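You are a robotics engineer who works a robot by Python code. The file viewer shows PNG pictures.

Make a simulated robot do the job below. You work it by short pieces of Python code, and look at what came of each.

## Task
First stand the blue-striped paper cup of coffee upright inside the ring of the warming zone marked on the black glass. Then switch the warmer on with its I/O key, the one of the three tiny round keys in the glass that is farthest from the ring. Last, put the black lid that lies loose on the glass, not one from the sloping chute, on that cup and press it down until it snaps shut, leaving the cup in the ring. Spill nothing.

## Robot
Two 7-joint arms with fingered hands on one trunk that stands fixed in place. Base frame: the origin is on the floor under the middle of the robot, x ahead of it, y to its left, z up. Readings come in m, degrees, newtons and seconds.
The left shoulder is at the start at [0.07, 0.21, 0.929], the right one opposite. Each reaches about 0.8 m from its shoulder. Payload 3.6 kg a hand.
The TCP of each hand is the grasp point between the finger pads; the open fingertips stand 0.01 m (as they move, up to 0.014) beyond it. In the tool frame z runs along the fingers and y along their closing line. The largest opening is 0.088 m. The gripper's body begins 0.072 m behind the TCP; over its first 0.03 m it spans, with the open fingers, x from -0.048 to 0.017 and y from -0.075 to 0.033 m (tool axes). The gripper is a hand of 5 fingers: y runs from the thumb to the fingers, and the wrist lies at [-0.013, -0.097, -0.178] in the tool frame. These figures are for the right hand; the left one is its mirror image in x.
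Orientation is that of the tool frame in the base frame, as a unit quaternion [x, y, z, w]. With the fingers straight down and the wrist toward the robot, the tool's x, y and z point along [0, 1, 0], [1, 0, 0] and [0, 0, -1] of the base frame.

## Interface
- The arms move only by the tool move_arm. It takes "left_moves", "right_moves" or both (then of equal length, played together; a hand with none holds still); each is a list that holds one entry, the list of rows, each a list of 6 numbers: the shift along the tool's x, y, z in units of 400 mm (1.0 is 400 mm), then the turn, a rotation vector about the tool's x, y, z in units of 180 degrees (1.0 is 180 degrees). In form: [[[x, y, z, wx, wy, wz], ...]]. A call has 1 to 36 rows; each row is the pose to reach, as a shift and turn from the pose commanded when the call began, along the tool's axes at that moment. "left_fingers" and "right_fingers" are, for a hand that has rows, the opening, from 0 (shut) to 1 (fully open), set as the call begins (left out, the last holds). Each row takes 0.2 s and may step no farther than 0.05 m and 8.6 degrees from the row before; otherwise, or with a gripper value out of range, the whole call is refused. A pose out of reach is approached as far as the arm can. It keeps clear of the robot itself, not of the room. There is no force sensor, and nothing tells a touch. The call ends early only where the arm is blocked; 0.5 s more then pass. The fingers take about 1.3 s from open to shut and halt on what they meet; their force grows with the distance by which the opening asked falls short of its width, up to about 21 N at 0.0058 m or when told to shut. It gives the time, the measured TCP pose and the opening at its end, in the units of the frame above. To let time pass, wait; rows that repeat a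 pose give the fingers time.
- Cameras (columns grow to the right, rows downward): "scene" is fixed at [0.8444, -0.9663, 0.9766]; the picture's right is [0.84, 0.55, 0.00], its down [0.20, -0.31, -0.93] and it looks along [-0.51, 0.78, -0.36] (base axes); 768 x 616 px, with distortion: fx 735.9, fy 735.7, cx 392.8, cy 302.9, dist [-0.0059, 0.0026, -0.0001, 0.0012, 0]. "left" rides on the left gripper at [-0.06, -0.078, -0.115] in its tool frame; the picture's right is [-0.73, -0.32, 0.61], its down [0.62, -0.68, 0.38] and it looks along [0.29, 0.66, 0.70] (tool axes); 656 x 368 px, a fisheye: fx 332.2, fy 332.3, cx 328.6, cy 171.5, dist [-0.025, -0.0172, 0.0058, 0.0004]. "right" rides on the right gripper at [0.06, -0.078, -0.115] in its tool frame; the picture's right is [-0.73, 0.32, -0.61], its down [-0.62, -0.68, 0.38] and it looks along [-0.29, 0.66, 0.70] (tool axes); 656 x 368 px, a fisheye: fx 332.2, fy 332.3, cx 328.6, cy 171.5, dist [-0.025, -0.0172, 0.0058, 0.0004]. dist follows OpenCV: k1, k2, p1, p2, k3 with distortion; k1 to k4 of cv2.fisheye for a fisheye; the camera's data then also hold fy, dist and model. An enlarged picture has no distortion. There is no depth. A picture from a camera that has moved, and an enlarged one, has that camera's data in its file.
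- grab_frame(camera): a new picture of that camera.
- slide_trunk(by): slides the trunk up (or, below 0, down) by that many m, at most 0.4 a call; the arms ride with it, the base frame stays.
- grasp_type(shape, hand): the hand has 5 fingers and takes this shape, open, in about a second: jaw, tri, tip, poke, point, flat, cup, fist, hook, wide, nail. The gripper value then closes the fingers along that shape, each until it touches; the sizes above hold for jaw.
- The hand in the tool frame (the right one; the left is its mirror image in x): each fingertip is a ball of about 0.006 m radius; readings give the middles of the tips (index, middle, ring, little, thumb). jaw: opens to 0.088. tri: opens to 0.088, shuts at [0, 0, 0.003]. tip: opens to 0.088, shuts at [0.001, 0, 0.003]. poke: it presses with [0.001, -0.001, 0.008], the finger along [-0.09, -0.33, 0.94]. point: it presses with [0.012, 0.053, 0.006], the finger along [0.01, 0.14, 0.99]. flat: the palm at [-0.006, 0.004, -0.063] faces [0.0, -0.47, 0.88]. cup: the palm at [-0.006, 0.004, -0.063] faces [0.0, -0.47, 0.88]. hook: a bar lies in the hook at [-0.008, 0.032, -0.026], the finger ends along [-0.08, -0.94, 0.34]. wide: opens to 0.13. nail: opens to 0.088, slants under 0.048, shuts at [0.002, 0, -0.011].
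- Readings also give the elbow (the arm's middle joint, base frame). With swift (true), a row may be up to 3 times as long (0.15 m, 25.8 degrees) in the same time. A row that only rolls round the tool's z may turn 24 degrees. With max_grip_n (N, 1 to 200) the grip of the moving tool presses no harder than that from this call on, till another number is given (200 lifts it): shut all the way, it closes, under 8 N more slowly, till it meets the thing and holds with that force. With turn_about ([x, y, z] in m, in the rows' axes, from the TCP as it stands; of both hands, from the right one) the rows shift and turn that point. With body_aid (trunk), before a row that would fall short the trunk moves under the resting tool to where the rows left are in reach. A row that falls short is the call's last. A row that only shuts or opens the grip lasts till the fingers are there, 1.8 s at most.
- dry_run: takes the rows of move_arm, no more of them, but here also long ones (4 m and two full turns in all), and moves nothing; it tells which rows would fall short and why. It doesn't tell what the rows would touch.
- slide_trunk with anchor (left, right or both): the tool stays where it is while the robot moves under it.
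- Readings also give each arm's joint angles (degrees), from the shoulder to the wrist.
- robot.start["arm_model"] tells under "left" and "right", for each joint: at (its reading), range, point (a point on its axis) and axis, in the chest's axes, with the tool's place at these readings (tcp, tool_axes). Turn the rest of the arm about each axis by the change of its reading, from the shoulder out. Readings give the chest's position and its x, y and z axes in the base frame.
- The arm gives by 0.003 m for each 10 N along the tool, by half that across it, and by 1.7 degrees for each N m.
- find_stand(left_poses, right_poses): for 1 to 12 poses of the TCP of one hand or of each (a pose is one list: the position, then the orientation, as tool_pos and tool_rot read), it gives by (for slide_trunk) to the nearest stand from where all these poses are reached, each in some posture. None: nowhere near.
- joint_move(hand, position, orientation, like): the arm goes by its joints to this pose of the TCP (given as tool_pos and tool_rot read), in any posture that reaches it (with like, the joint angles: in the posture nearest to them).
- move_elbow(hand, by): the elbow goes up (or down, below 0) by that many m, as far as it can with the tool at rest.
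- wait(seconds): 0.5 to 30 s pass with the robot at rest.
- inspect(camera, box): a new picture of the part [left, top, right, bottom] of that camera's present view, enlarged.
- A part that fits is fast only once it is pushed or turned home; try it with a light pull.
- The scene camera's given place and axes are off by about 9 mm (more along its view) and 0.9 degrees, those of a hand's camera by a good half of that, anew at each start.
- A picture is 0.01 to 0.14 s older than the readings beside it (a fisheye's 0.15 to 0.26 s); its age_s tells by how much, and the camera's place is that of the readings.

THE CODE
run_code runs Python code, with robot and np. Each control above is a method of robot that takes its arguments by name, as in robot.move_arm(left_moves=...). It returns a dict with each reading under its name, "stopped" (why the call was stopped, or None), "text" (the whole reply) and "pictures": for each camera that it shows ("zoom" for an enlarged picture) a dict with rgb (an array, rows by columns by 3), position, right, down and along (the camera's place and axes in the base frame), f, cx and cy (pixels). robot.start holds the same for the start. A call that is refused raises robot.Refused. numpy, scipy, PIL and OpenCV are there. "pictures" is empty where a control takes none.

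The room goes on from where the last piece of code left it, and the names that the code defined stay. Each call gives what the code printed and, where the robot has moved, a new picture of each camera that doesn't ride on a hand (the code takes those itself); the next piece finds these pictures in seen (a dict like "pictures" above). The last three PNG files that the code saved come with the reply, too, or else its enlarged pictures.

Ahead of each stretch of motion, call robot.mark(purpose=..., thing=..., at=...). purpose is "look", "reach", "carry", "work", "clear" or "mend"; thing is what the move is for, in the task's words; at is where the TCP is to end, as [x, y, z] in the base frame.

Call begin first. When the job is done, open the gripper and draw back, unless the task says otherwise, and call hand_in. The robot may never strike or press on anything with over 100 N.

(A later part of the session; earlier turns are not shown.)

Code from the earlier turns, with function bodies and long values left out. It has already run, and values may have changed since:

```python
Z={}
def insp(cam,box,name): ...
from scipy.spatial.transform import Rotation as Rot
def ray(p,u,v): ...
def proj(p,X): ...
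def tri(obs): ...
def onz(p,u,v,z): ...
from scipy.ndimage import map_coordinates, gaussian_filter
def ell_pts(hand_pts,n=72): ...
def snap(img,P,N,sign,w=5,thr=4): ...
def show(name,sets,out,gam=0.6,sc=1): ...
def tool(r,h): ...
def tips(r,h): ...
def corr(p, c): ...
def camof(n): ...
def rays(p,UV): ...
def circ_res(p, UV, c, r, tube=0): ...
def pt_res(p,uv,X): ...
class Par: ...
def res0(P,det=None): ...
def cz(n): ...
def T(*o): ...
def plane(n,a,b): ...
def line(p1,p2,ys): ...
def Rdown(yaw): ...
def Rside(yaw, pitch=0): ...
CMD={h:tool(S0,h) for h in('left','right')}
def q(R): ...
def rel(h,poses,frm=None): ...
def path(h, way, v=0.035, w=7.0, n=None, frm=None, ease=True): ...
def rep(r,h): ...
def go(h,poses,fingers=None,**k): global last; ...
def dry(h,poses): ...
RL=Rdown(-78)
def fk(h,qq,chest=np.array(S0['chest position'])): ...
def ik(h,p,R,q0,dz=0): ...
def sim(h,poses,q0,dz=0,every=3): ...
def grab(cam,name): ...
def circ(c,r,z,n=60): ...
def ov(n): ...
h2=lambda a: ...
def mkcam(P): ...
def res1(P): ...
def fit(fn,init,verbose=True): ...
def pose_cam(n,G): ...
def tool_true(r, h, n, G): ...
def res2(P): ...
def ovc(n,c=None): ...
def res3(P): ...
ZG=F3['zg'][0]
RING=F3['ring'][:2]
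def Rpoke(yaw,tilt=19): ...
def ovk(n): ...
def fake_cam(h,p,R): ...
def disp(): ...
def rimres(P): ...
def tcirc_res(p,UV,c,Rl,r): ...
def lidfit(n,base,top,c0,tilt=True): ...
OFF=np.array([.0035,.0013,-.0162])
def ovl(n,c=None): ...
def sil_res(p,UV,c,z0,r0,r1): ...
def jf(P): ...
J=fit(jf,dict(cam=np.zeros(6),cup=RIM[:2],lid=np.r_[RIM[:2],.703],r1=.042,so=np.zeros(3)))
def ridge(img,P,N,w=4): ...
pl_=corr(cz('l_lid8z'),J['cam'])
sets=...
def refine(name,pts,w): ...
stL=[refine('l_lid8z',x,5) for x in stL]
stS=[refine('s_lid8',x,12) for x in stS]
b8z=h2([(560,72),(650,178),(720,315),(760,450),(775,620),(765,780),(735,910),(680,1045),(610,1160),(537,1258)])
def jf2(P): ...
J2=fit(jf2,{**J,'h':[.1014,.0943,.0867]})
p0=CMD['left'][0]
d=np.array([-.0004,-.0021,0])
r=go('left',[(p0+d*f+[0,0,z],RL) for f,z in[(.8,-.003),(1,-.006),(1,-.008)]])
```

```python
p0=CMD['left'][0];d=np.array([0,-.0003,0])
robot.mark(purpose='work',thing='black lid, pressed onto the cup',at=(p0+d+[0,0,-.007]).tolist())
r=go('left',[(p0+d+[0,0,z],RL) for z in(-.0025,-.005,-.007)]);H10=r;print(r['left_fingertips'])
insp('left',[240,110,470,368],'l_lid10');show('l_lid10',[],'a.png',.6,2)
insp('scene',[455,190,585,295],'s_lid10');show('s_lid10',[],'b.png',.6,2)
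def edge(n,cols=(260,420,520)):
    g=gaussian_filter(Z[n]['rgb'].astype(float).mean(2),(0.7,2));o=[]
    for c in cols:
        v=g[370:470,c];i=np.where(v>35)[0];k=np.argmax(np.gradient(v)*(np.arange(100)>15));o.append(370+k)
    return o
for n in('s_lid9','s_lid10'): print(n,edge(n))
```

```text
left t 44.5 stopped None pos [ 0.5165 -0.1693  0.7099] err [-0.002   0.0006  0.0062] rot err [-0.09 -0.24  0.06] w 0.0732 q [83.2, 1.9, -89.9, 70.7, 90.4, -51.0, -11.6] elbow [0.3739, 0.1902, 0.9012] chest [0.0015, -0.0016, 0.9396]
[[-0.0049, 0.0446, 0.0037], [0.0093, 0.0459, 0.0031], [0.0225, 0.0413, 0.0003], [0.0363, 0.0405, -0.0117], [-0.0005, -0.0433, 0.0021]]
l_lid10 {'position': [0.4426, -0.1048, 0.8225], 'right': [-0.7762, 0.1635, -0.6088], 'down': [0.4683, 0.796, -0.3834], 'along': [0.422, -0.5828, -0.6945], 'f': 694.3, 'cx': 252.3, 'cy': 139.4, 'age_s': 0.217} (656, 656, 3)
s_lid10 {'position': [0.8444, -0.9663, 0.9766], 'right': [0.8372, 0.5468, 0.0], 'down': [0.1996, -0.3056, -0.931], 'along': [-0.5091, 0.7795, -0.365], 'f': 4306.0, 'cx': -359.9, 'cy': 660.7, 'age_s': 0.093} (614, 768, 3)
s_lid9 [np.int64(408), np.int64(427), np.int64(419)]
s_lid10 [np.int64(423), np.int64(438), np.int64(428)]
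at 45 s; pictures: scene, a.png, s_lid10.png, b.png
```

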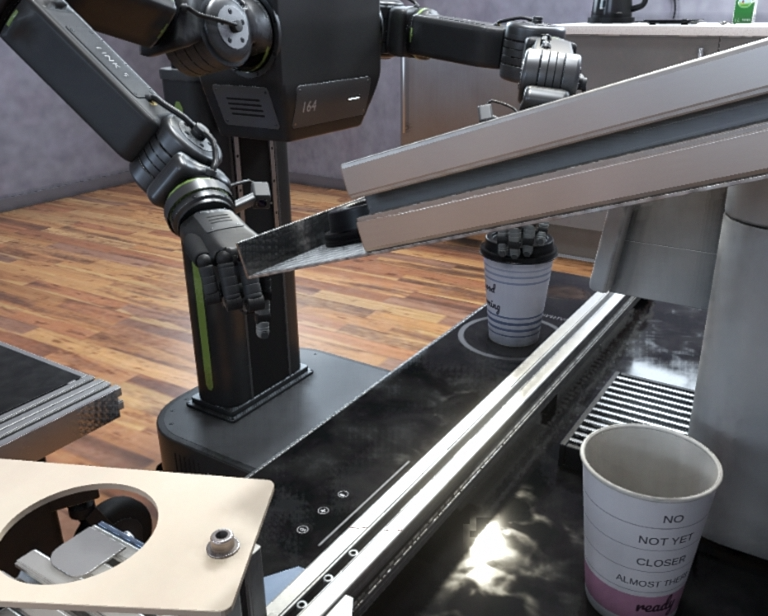

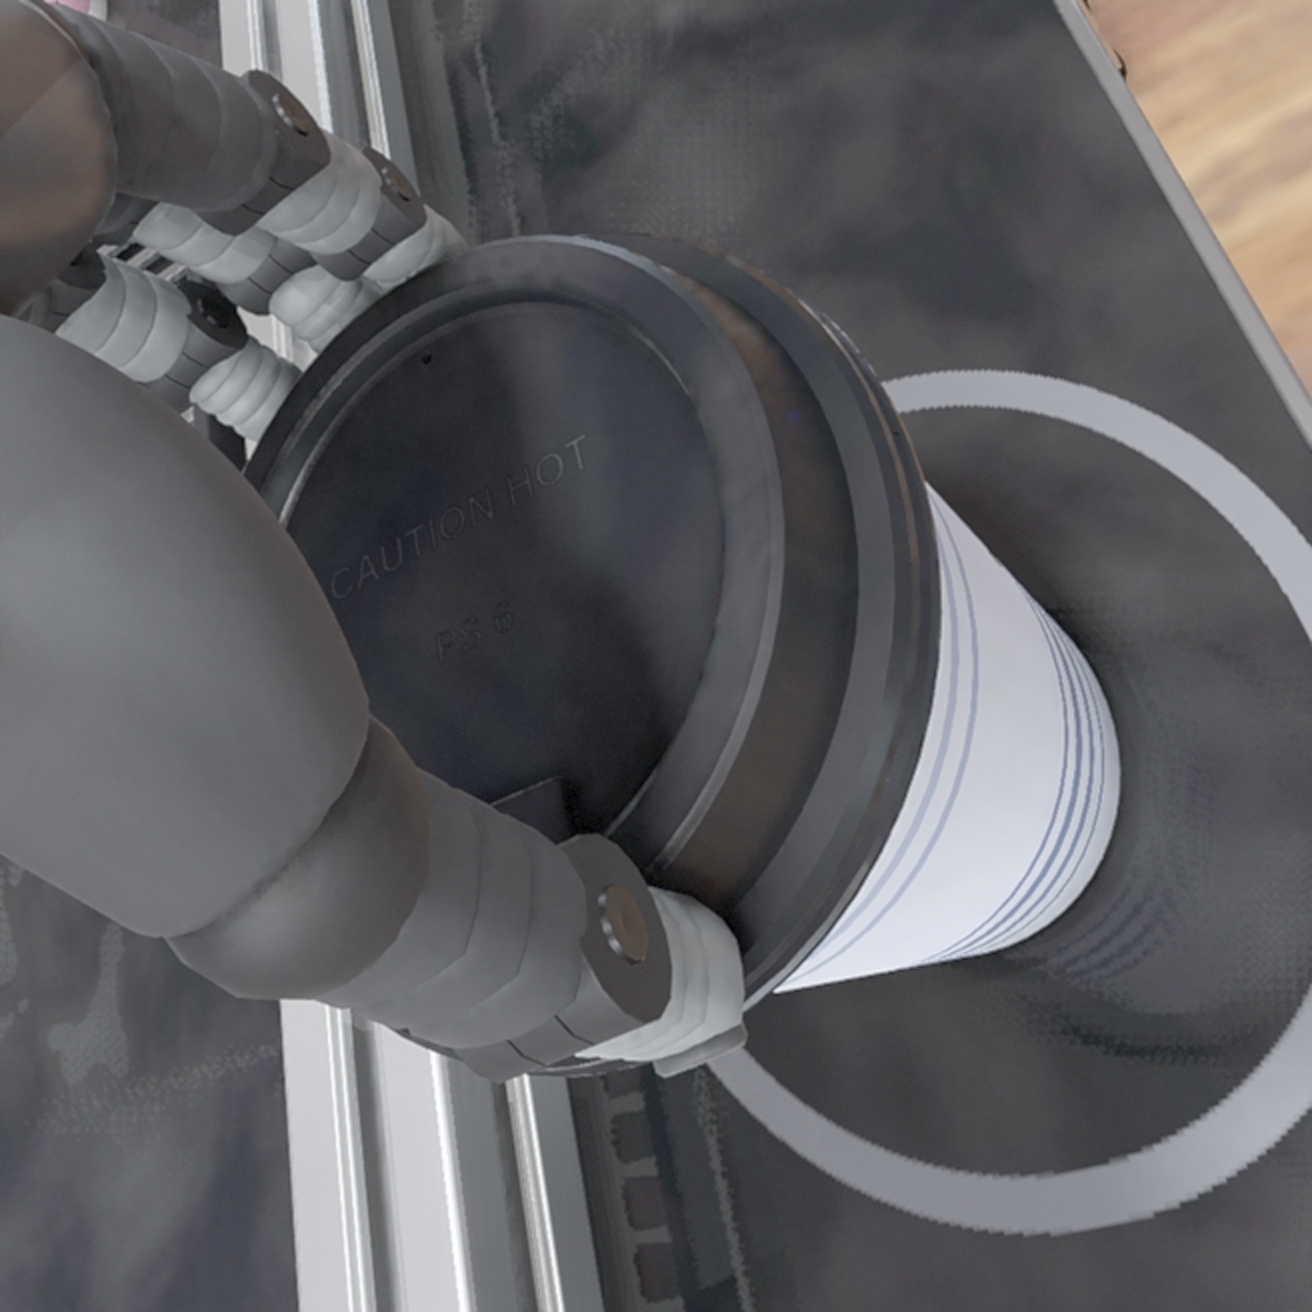

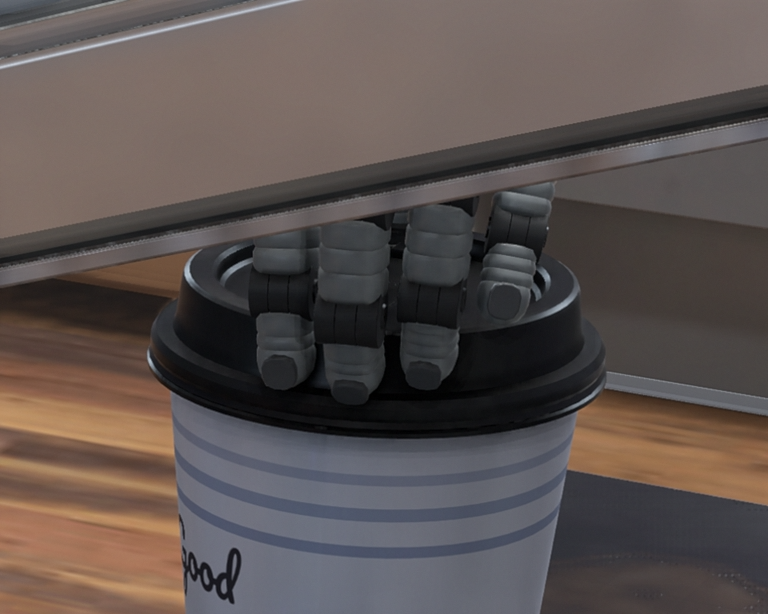

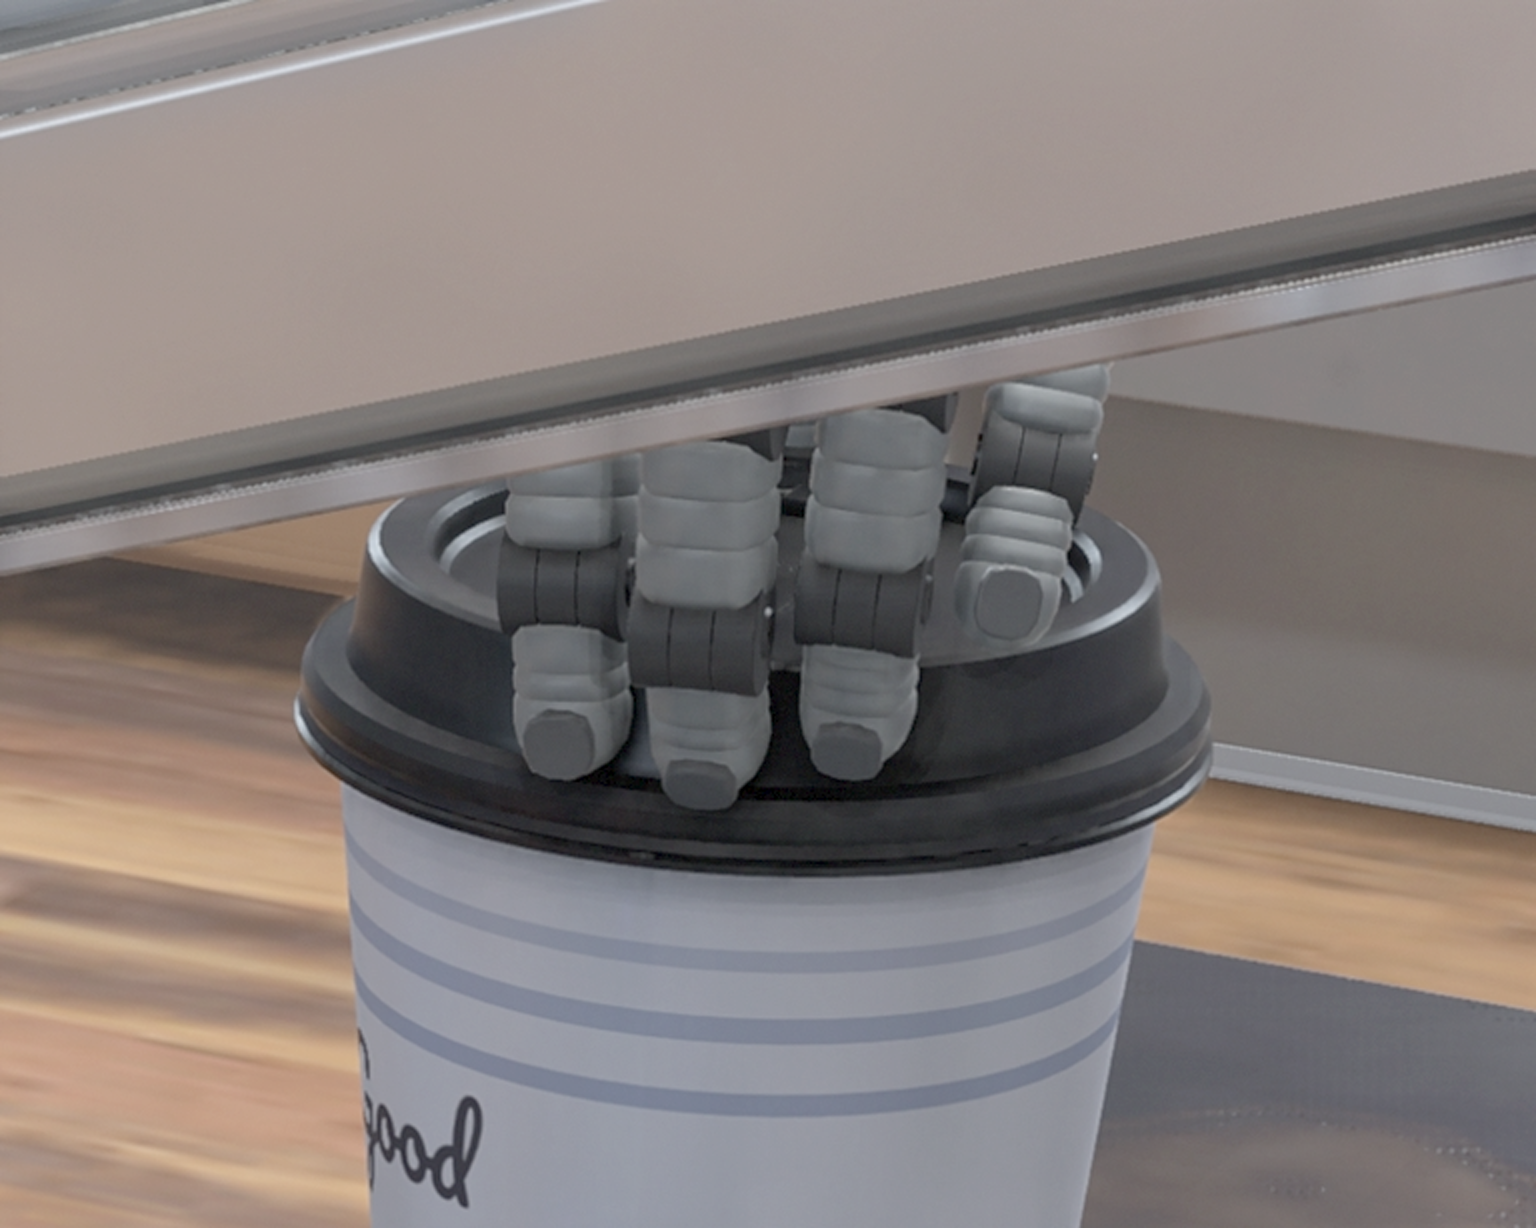

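```python
p0=CMD['left'][0]
robot.mark(purpose='work',thing='black lid, pressed onto the cup',at=(p0+[0,0,-.0045]).tolist())
r=go('left',[(p0+[0,0,z],RL) for z in(-.0025,-.0045)]);H11=r;print(r['left_fingertips'])
insp('left',[240,110,470,368],'l_lid11');show('l_lid11',[],'a.png',.6,2)
insp('scene',[455,190,585,295],'s_lid11');show('s_lid11',[],'b.png',.6,2)
for n in('s_lid10','s_lid11'): print(n,edge(n))
```

```text
left t 45.4 stopped None pos [ 0.5181 -0.1696  0.7059] err [-0.0004  0.0003  0.0067] rot err [-0.1  -0.13  0.06] w 0.0744 q [82.8, 1.5, -89.8, 69.9, 90.4, -50.9, -12.0] elbow [0.3773, 0.1881, 0.8994] chest [-0.0002, -0.0023, 0.9395]
[[-0.0046, 0.0443, 0.0024], [0.0089, 0.0441, 0.0025], [0.0234, 0.0395, 0.0015], [0.0363, 0.0405, -0.0117], [0.0003, -0.0461, 0.0024]]
l_lid11 {'position': [0.4441, -0.1061, 0.8203], 'right': [-0.7761, 0.1622, -0.6093], 'down': [0.4674, 0.7966, -0.3833], 'along': [0.4233, -0.5823, -0.6941], 'f': 694.3, 'cx': 252.3, 'cy': 139.4, 'age_s': 0.22} (656, 656, 3)
s_lid11 {'position': [0.8444, -0.9663, 0.9766], 'right': [0.8372, 0.5468, 0.0], 'down': [0.1996, -0.3056, -0.931], 'along': [-0.5091, 0.7795, -0.365], 'f': 4306.0, 'cx': -359.9, 'cy': 660.7, 'age_s': 0.096} (614, 768, 3)
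s_lid10 [np.int64(423), np.int64(438), np.int64(428)]
s_lid11 [np.int64(430), np.int64(452), np.int64(446)]
at 45 s; pictures: scene, a.png, s_lid11.png, b.png
```

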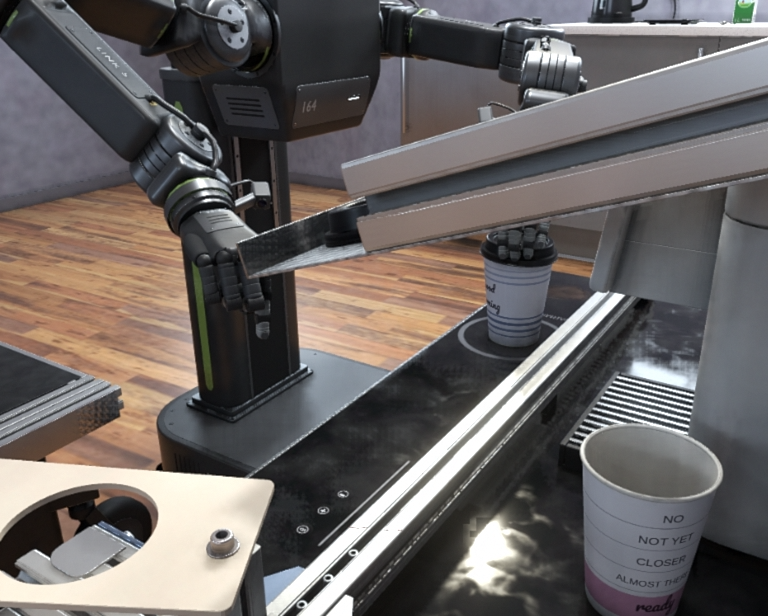

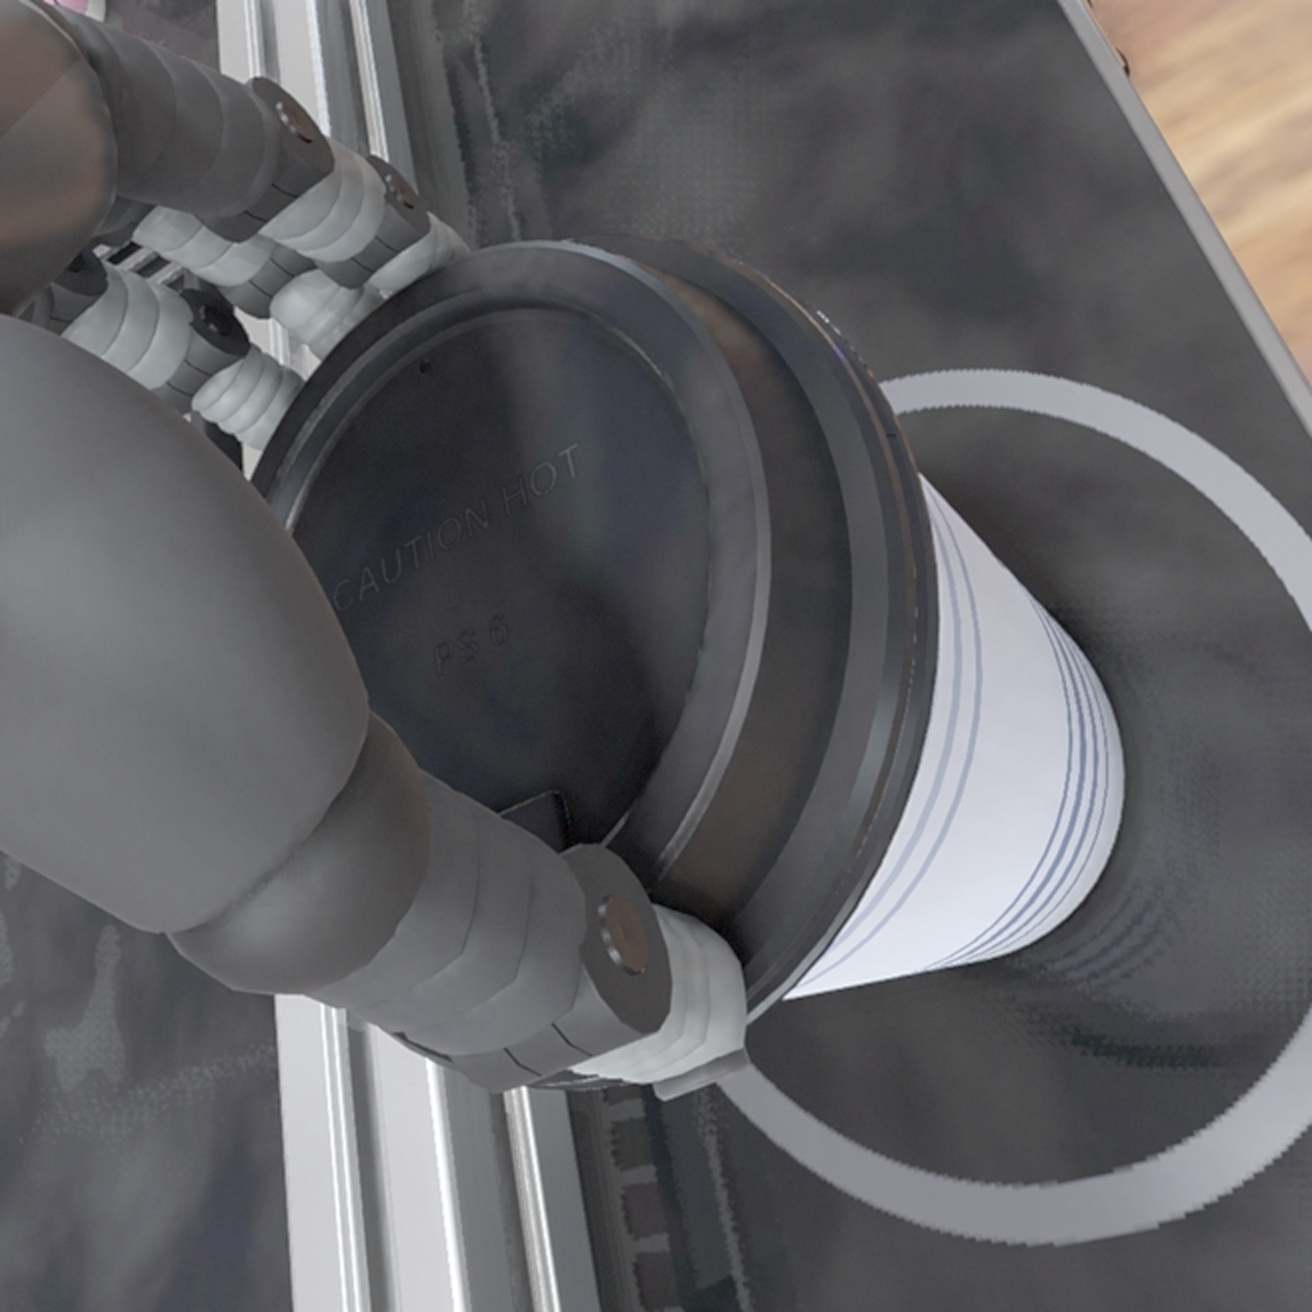

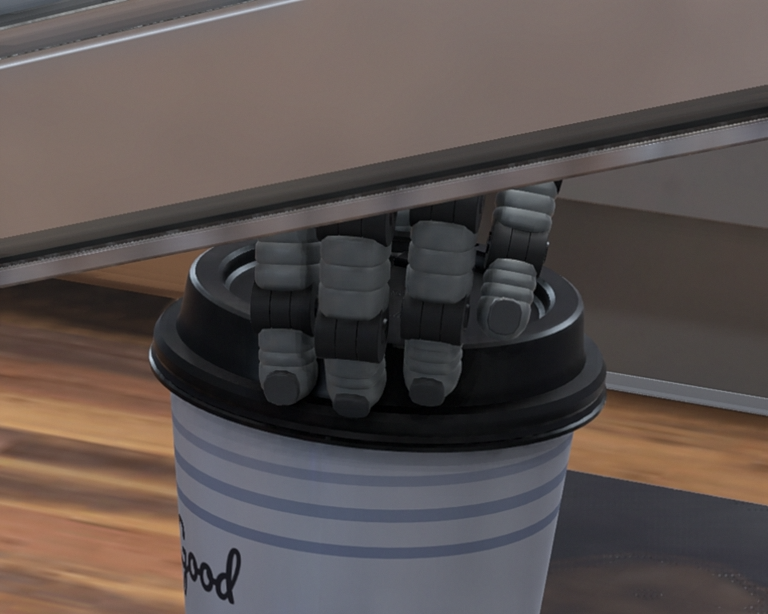

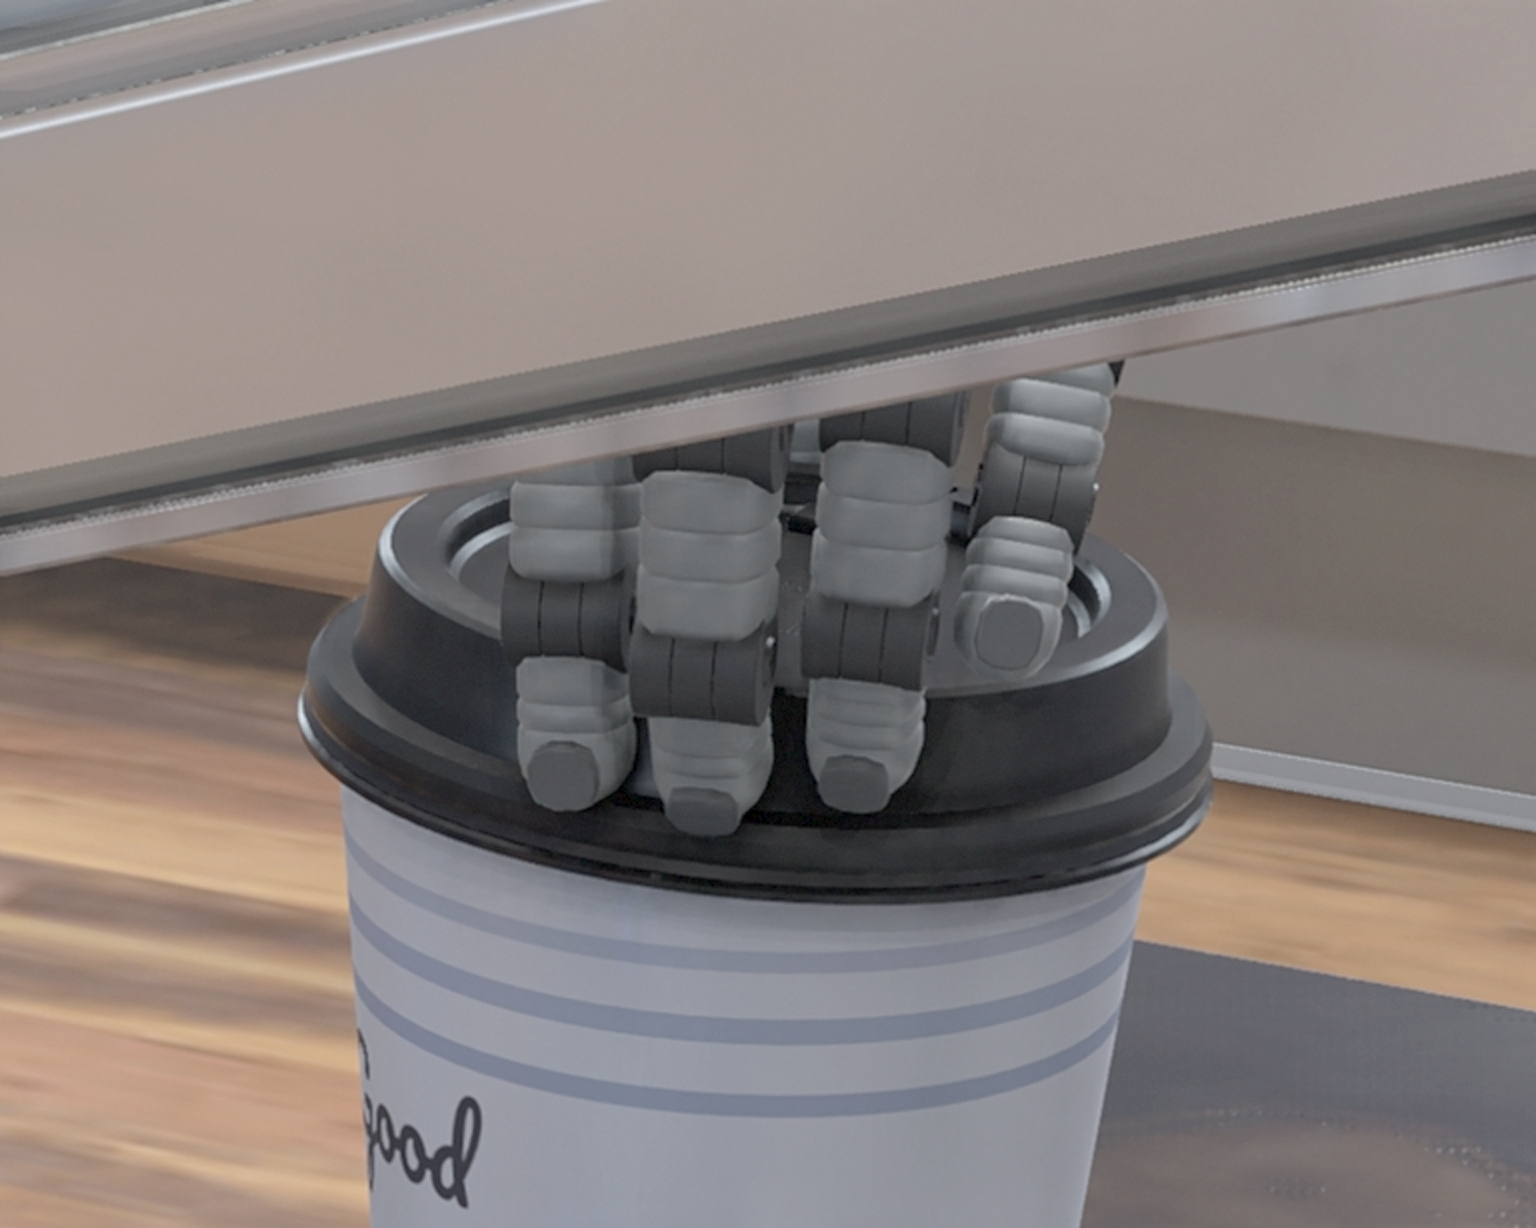

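```python
p0=CMD['left'][0];piv=p0+OFF*[1,1,0]
def lean(a,dz):
    D=Rot.from_rotvec(RL[:,1]*np.radians(a)).as_matrix();return (piv+D@(p0-piv)+[0,0,dz],D@RL)
a=2 if (Rot.from_rotvec(RL[:,1]*.03).apply([-1,0,0])[2]<0) else -2
robot.mark(purpose='work',thing='black lid, pressed onto the cup',at=lean(a,-.005)[0].tolist())
r=go('left',[lean(a*.5,-.0025),lean(a,-.005)]);H12=r;print(r['left_fingertips'])
insp('left',[240,110,470,368],'l_lid12');show('l_lid12',[],'a.png',.6,2)
insp('scene',[455,190,585,295],'s_lid12');show('s_lid12',[],'b.png',.6,2)
for n in('s_lid10','s_lid11','s_lid12'): print(n,edge(n,(200,260,420,520,560)))
```

```text
left t 46.3 stopped None pos [ 0.5165 -0.1686  0.7034] err [-0.002   0.0013  0.0093] rot err [-0.42 -0.23  0.17] w 0.0754 q [83.1, 2.2, -90.9, 72.0, 87.7, -49.4, -10.0] elbow [0.3742, 0.1941, 0.9017] chest [-0.0004, -0.0008, 0.9393]
[[-0.0048, 0.0454, 0.0032], [0.0094, 0.0446, 0.0026], [0.0233, 0.0414, 0.0011], [0.0363, 0.0405, -0.0117], [0.0011, -0.0455, 0.0023]]
l_lid12 {'position': [0.4389, -0.1051, 0.8154], 'right': [-0.753, 0.1622, -0.6376], 'down': [0.4807, 0.7974, -0.3649], 'along': [0.4492, -0.5813, -0.6785], 'f': 694.3, 'cx': 252.3, 'cy': 139.4, 'age_s': 0.239} (656, 656, 3)
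s_lid12 {'position': [0.8444, -0.9663, 0.9766], 'right': [0.8372, 0.5468, 0.0], 'down': [0.1996, -0.3056, -0.931], 'along': [-0.5091, 0.7795, -0.365], 'f': 4306.0, 'cx': -359.9, 'cy': 660.7, 'age_s': 0.082} (614, 768, 3)
s_lid10 [np.int64(405), np.int64(423), np.int64(438), np.int64(428), np.int64(418)]
s_lid11 [np.int64(408), np.int64(430), np.int64(452), np.int64(446), np.int64(436)]
s_lid12 [np.int64(423), np.int64(441), np.int64(456), np.int64(446), np.int64(435)]
at 46 s; pictures: scene, a.png, s_lid12.png, b.png
```

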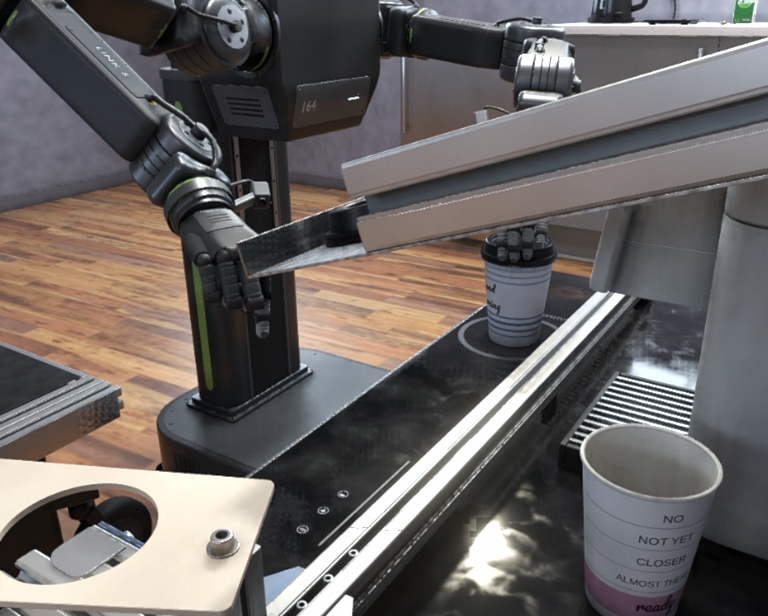

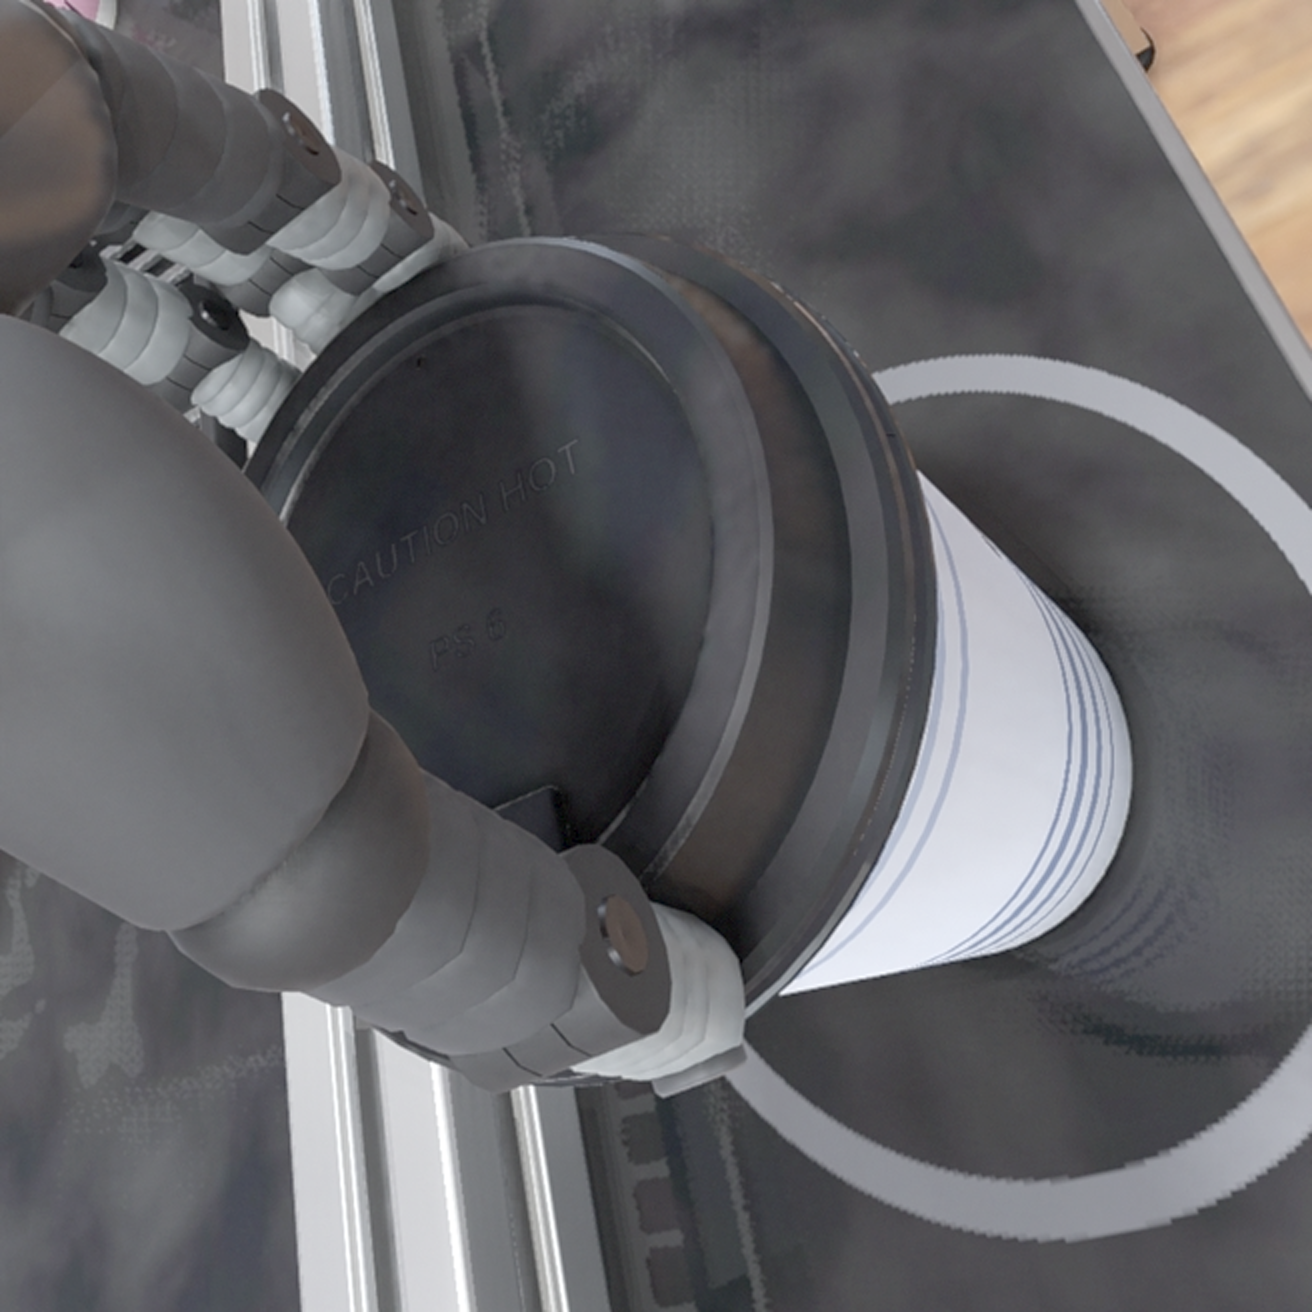

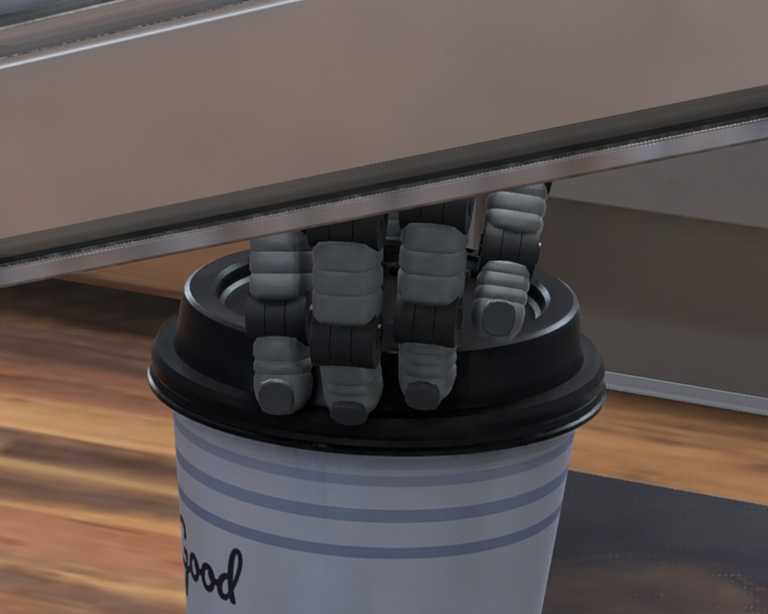

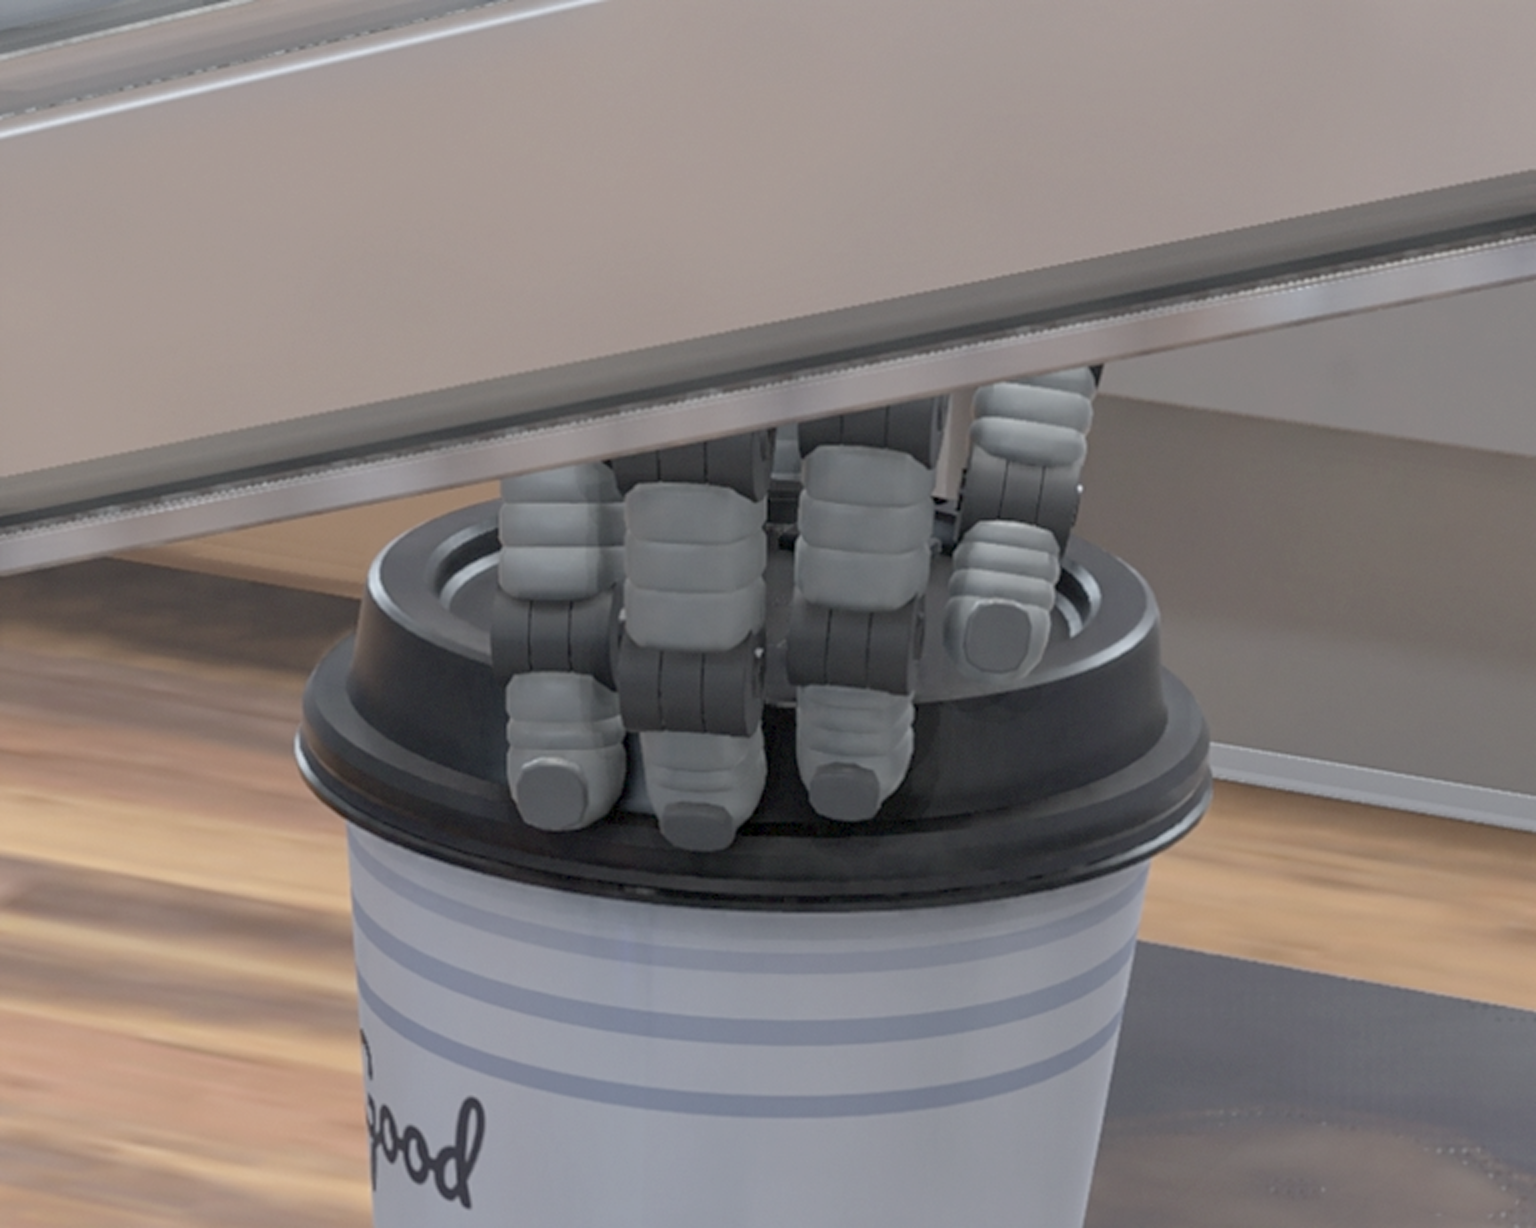

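```python
robot.mark(purpose='clear',thing='black lid on the cup',at=lean(a,.0045)[0].tolist())
r=go('left',[lean(a,-.001),lean(a,.0025),lean(a,.0045)]);H13=r;print(r['left_fingertips'])
insp('scene',[455,190,585,295],'s_lid13');show('s_lid13',[],'b.png',.6,2)
for n in('s_lid10','s_lid12','s_lid13'): print(n,edge(n,(200,260,420,520,560)))
def stripe(n):
    g=gaussian_filter(Z[n]['rgb'].astype(float)[:,:,0],(1,3))[535:570,400];w=np.clip(np.linspace(g[0],g[-1],35)-g-2,0,None);return round(535+(w*np.arange(35)).sum()/w.sum(),1)
print([stripe(n) for n in('s_lid8','s_lid10','s_lid12','s_lid13')])
```

```text
left t 47.1 stopped None pos [ 0.5173 -0.1693  0.7061] err [-0.0012  0.0006  0.0025] rot err [ 0.02 -0.07  0.17] w 0.0762 q [83.4, 2.2, -90.6, 72.1, 87.9, -50.1, -10.0] elbow [0.3772, 0.1918, 0.9018] chest [0.0021, -0.0014, 0.9386]
[[-0.0058, 0.0451, 0.004], [0.0094, 0.0446, 0.0026], [0.0233, 0.0414, 0.0011], [0.0363, 0.0405, -0.0117], [0.0002, -0.0458, 0.002]]
s_lid13 {'position': [0.8444, -0.9663, 0.9766], 'right': [0.8372, 0.5468, 0.0], 'down': [0.1996, -0.3056, -0.931], 'along': [-0.5091, 0.7795, -0.365], 'f': 4306.0, 'cx': -359.9, 'cy': 660.7, 'age_s': 0.102} (614, 768, 3)
s_lid10 [np.int64(405), np.int64(423), np.int64(438), np.int64(428), np.int64(418)]
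s_lid12 [np.int64(423), np.int64(441), np.int64(456), np.int64(446), np.int64(435)]
s_lid13 [np.int64(422), np.int64(440), np.int64(456), np.int64(446), np.int64(435)]
[np.float64(551.7), np.float64(552.4), np.float64(552.9), np.float64(553.3)]
at 47 s; pictures: scene, s_lid13.png, b.png
```

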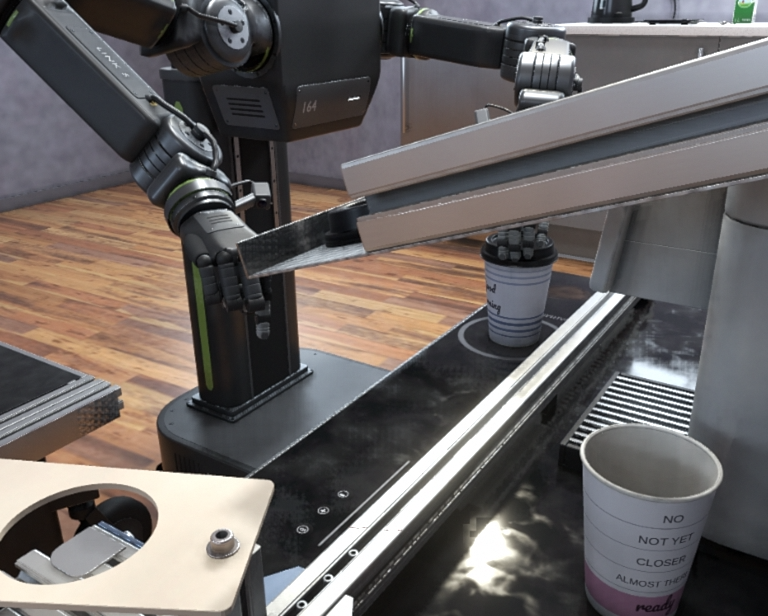

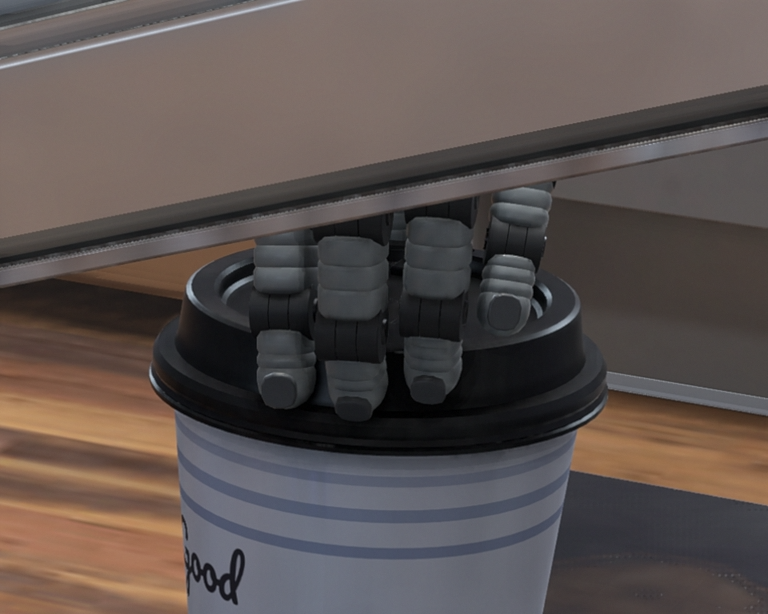

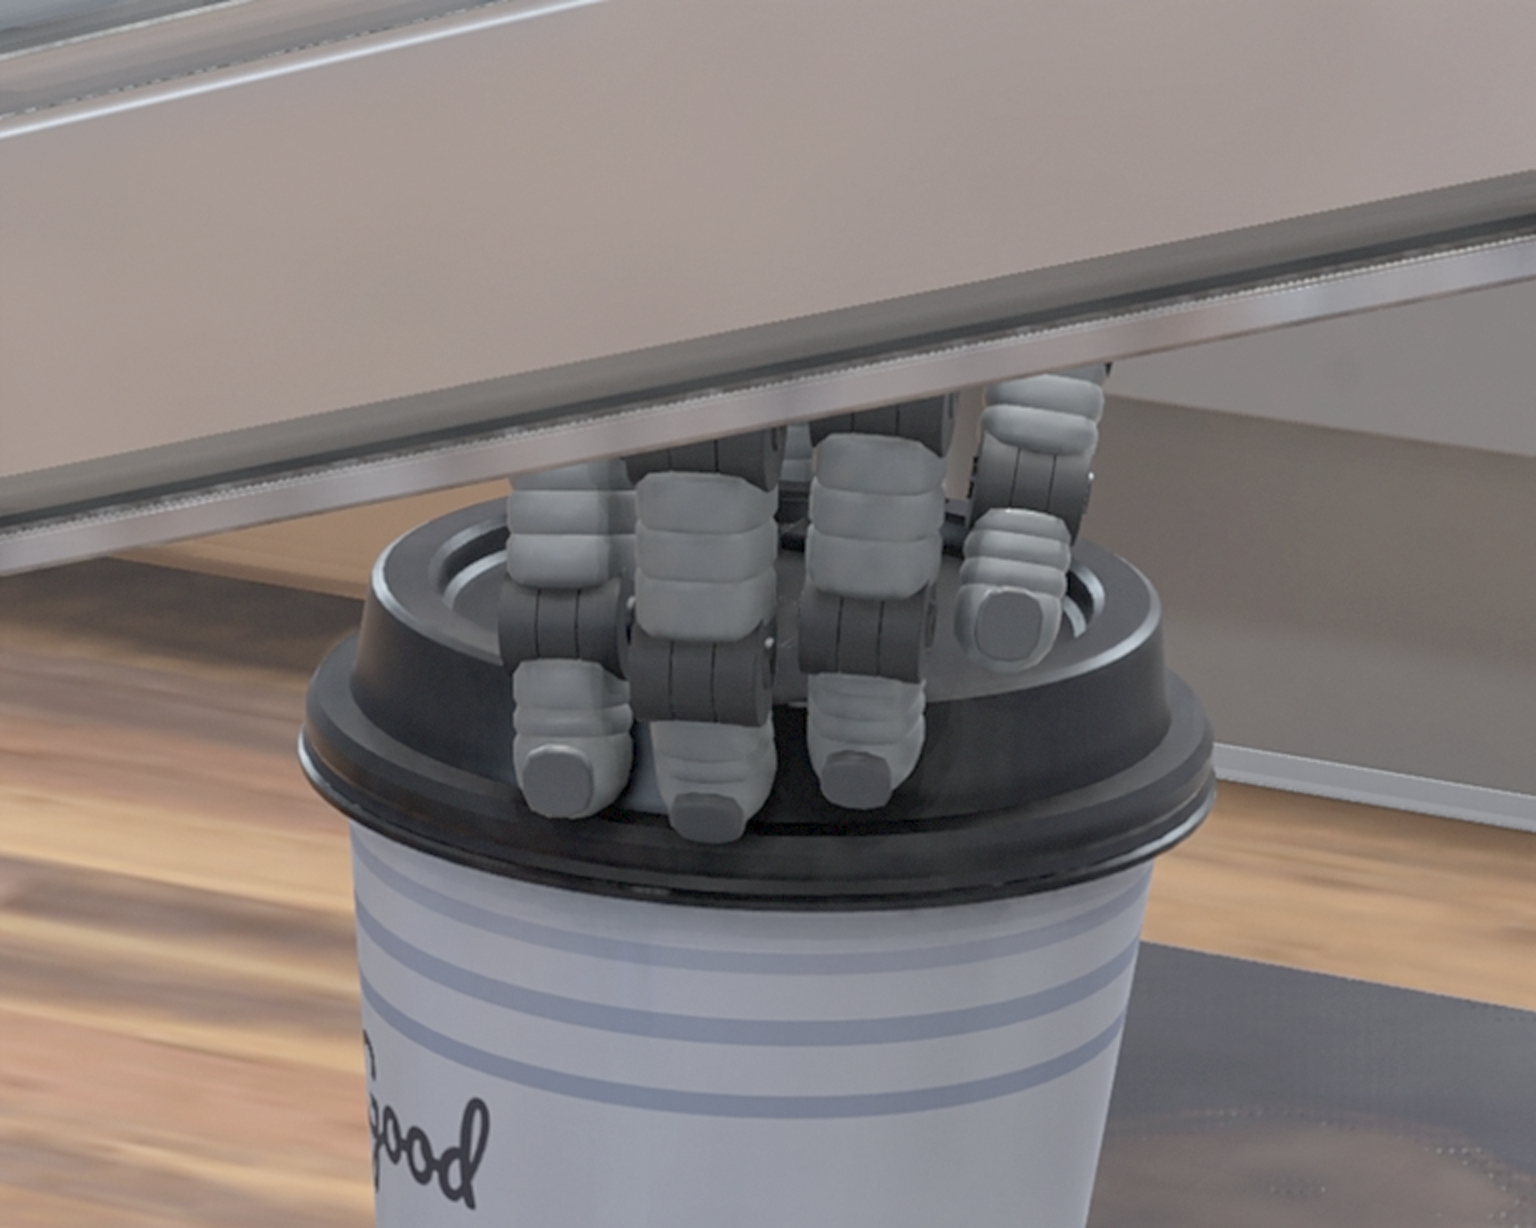

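```python
p1,R1=CMD['left'];end=np.array([.49,-.03,.79])
robot.mark(purpose='clear',thing='black lid on the cup',at=end.tolist())
r=go('left',[CMD['left']],fingers=.85);print(r['left_fingertips'])
r=go('left',path('left',[(p1+[0,.002,.04],R1),(end,RL)],v=.03));H14=r
insp('scene',[455,190,585,295],'s_lid14');print(edge('s_lid14',(200,260,420,520,560)))
insp('scene',[440,215,590,375],'s_fin');show('s_fin',[],'a.png',.7,2)
grab('left','l_fin');show('l_fin',[],'b.png',.7,2)
uu,vv=proj(cz('l_fin'),np.r_[RING,.67])[0];insp('left',[int(uu-90),int(vv-85),int(uu+90),int(vv+95)],'l_finz');show('l_finz',[],'c.png',.6,2);
```

```text
left t 48.7 stopped None pos [ 0.5185 -0.1682  0.7051] err [-0.      0.0017  0.0015] rot err [ 0.02 -0.07  0.17] w 0.1103 q [83.3, 2.3, -90.7, 72.1, 87.7, -50.0, -10.0] elbow [0.3772, 0.1918, 0.9018] chest [0.0022, -0.002, 0.9386]
[[-0.0045, 0.0612, -0.0054], [0.0087, 0.0614, -0.0025], [0.0238, 0.061, -0.0074], [0.0359, 0.0577, -0.0245], [0.0, -0.0617, -0.0052]]
left t 51.1 stopped None pos [ 0.4917 -0.0302  0.7883] err [ 0.0017 -0.0002 -0.0017] rot err [-0.09 -0.24  0.17] w 0.1103 q [88.8, 28.5, -83.9, 98.6, 94.9, -58.7, -9.1] elbow [0.3522, 0.3294, 0.9399] chest [0.0014, -0.0014, 0.943]
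s_lid14 {'position': [0.8444, -0.9663, 0.9766], 'right': [0.8372, 0.5468, 0.0], 'down': [0.1996, -0.3056, -0.931], 'along': [-0.5091, 0.7795, -0.365], 'f': 4306.0, 'cx': -359.9, 'cy': 660.7, 'age_s': 0.098} (614, 768, 3)
[np.int64(421), np.int64(440), np.int64(455), np.int64(446), np.int64(436)]
s_fin {'position': [0.8444, -0.9663, 0.9766], 'right': [0.8372, 0.5468, 0.0], 'down': [0.1996, -0.3056, -0.931], 'along': [-0.5091, 0.7795, -0.365], 'f': 2824.7, 'cx': -85.1, 'cy': 337.3, 'age_s': 0.098} (614, 768, 3)
l_finz {'position': [0.4162, 0.034, 0.9026], 'right': [-0.775, 0.1627, -0.6107], 'down': [0.469, 0.7956, -0.3834], 'along': [0.4235, -0.5835, -0.6929], 'f': 1120.0, 'cx': 226.5, 'cy': 391.7, 'age_s': 0.222} (656, 656, 3)
at 51 s; pictures: scene, b.png, l_finz.png, c.png
```

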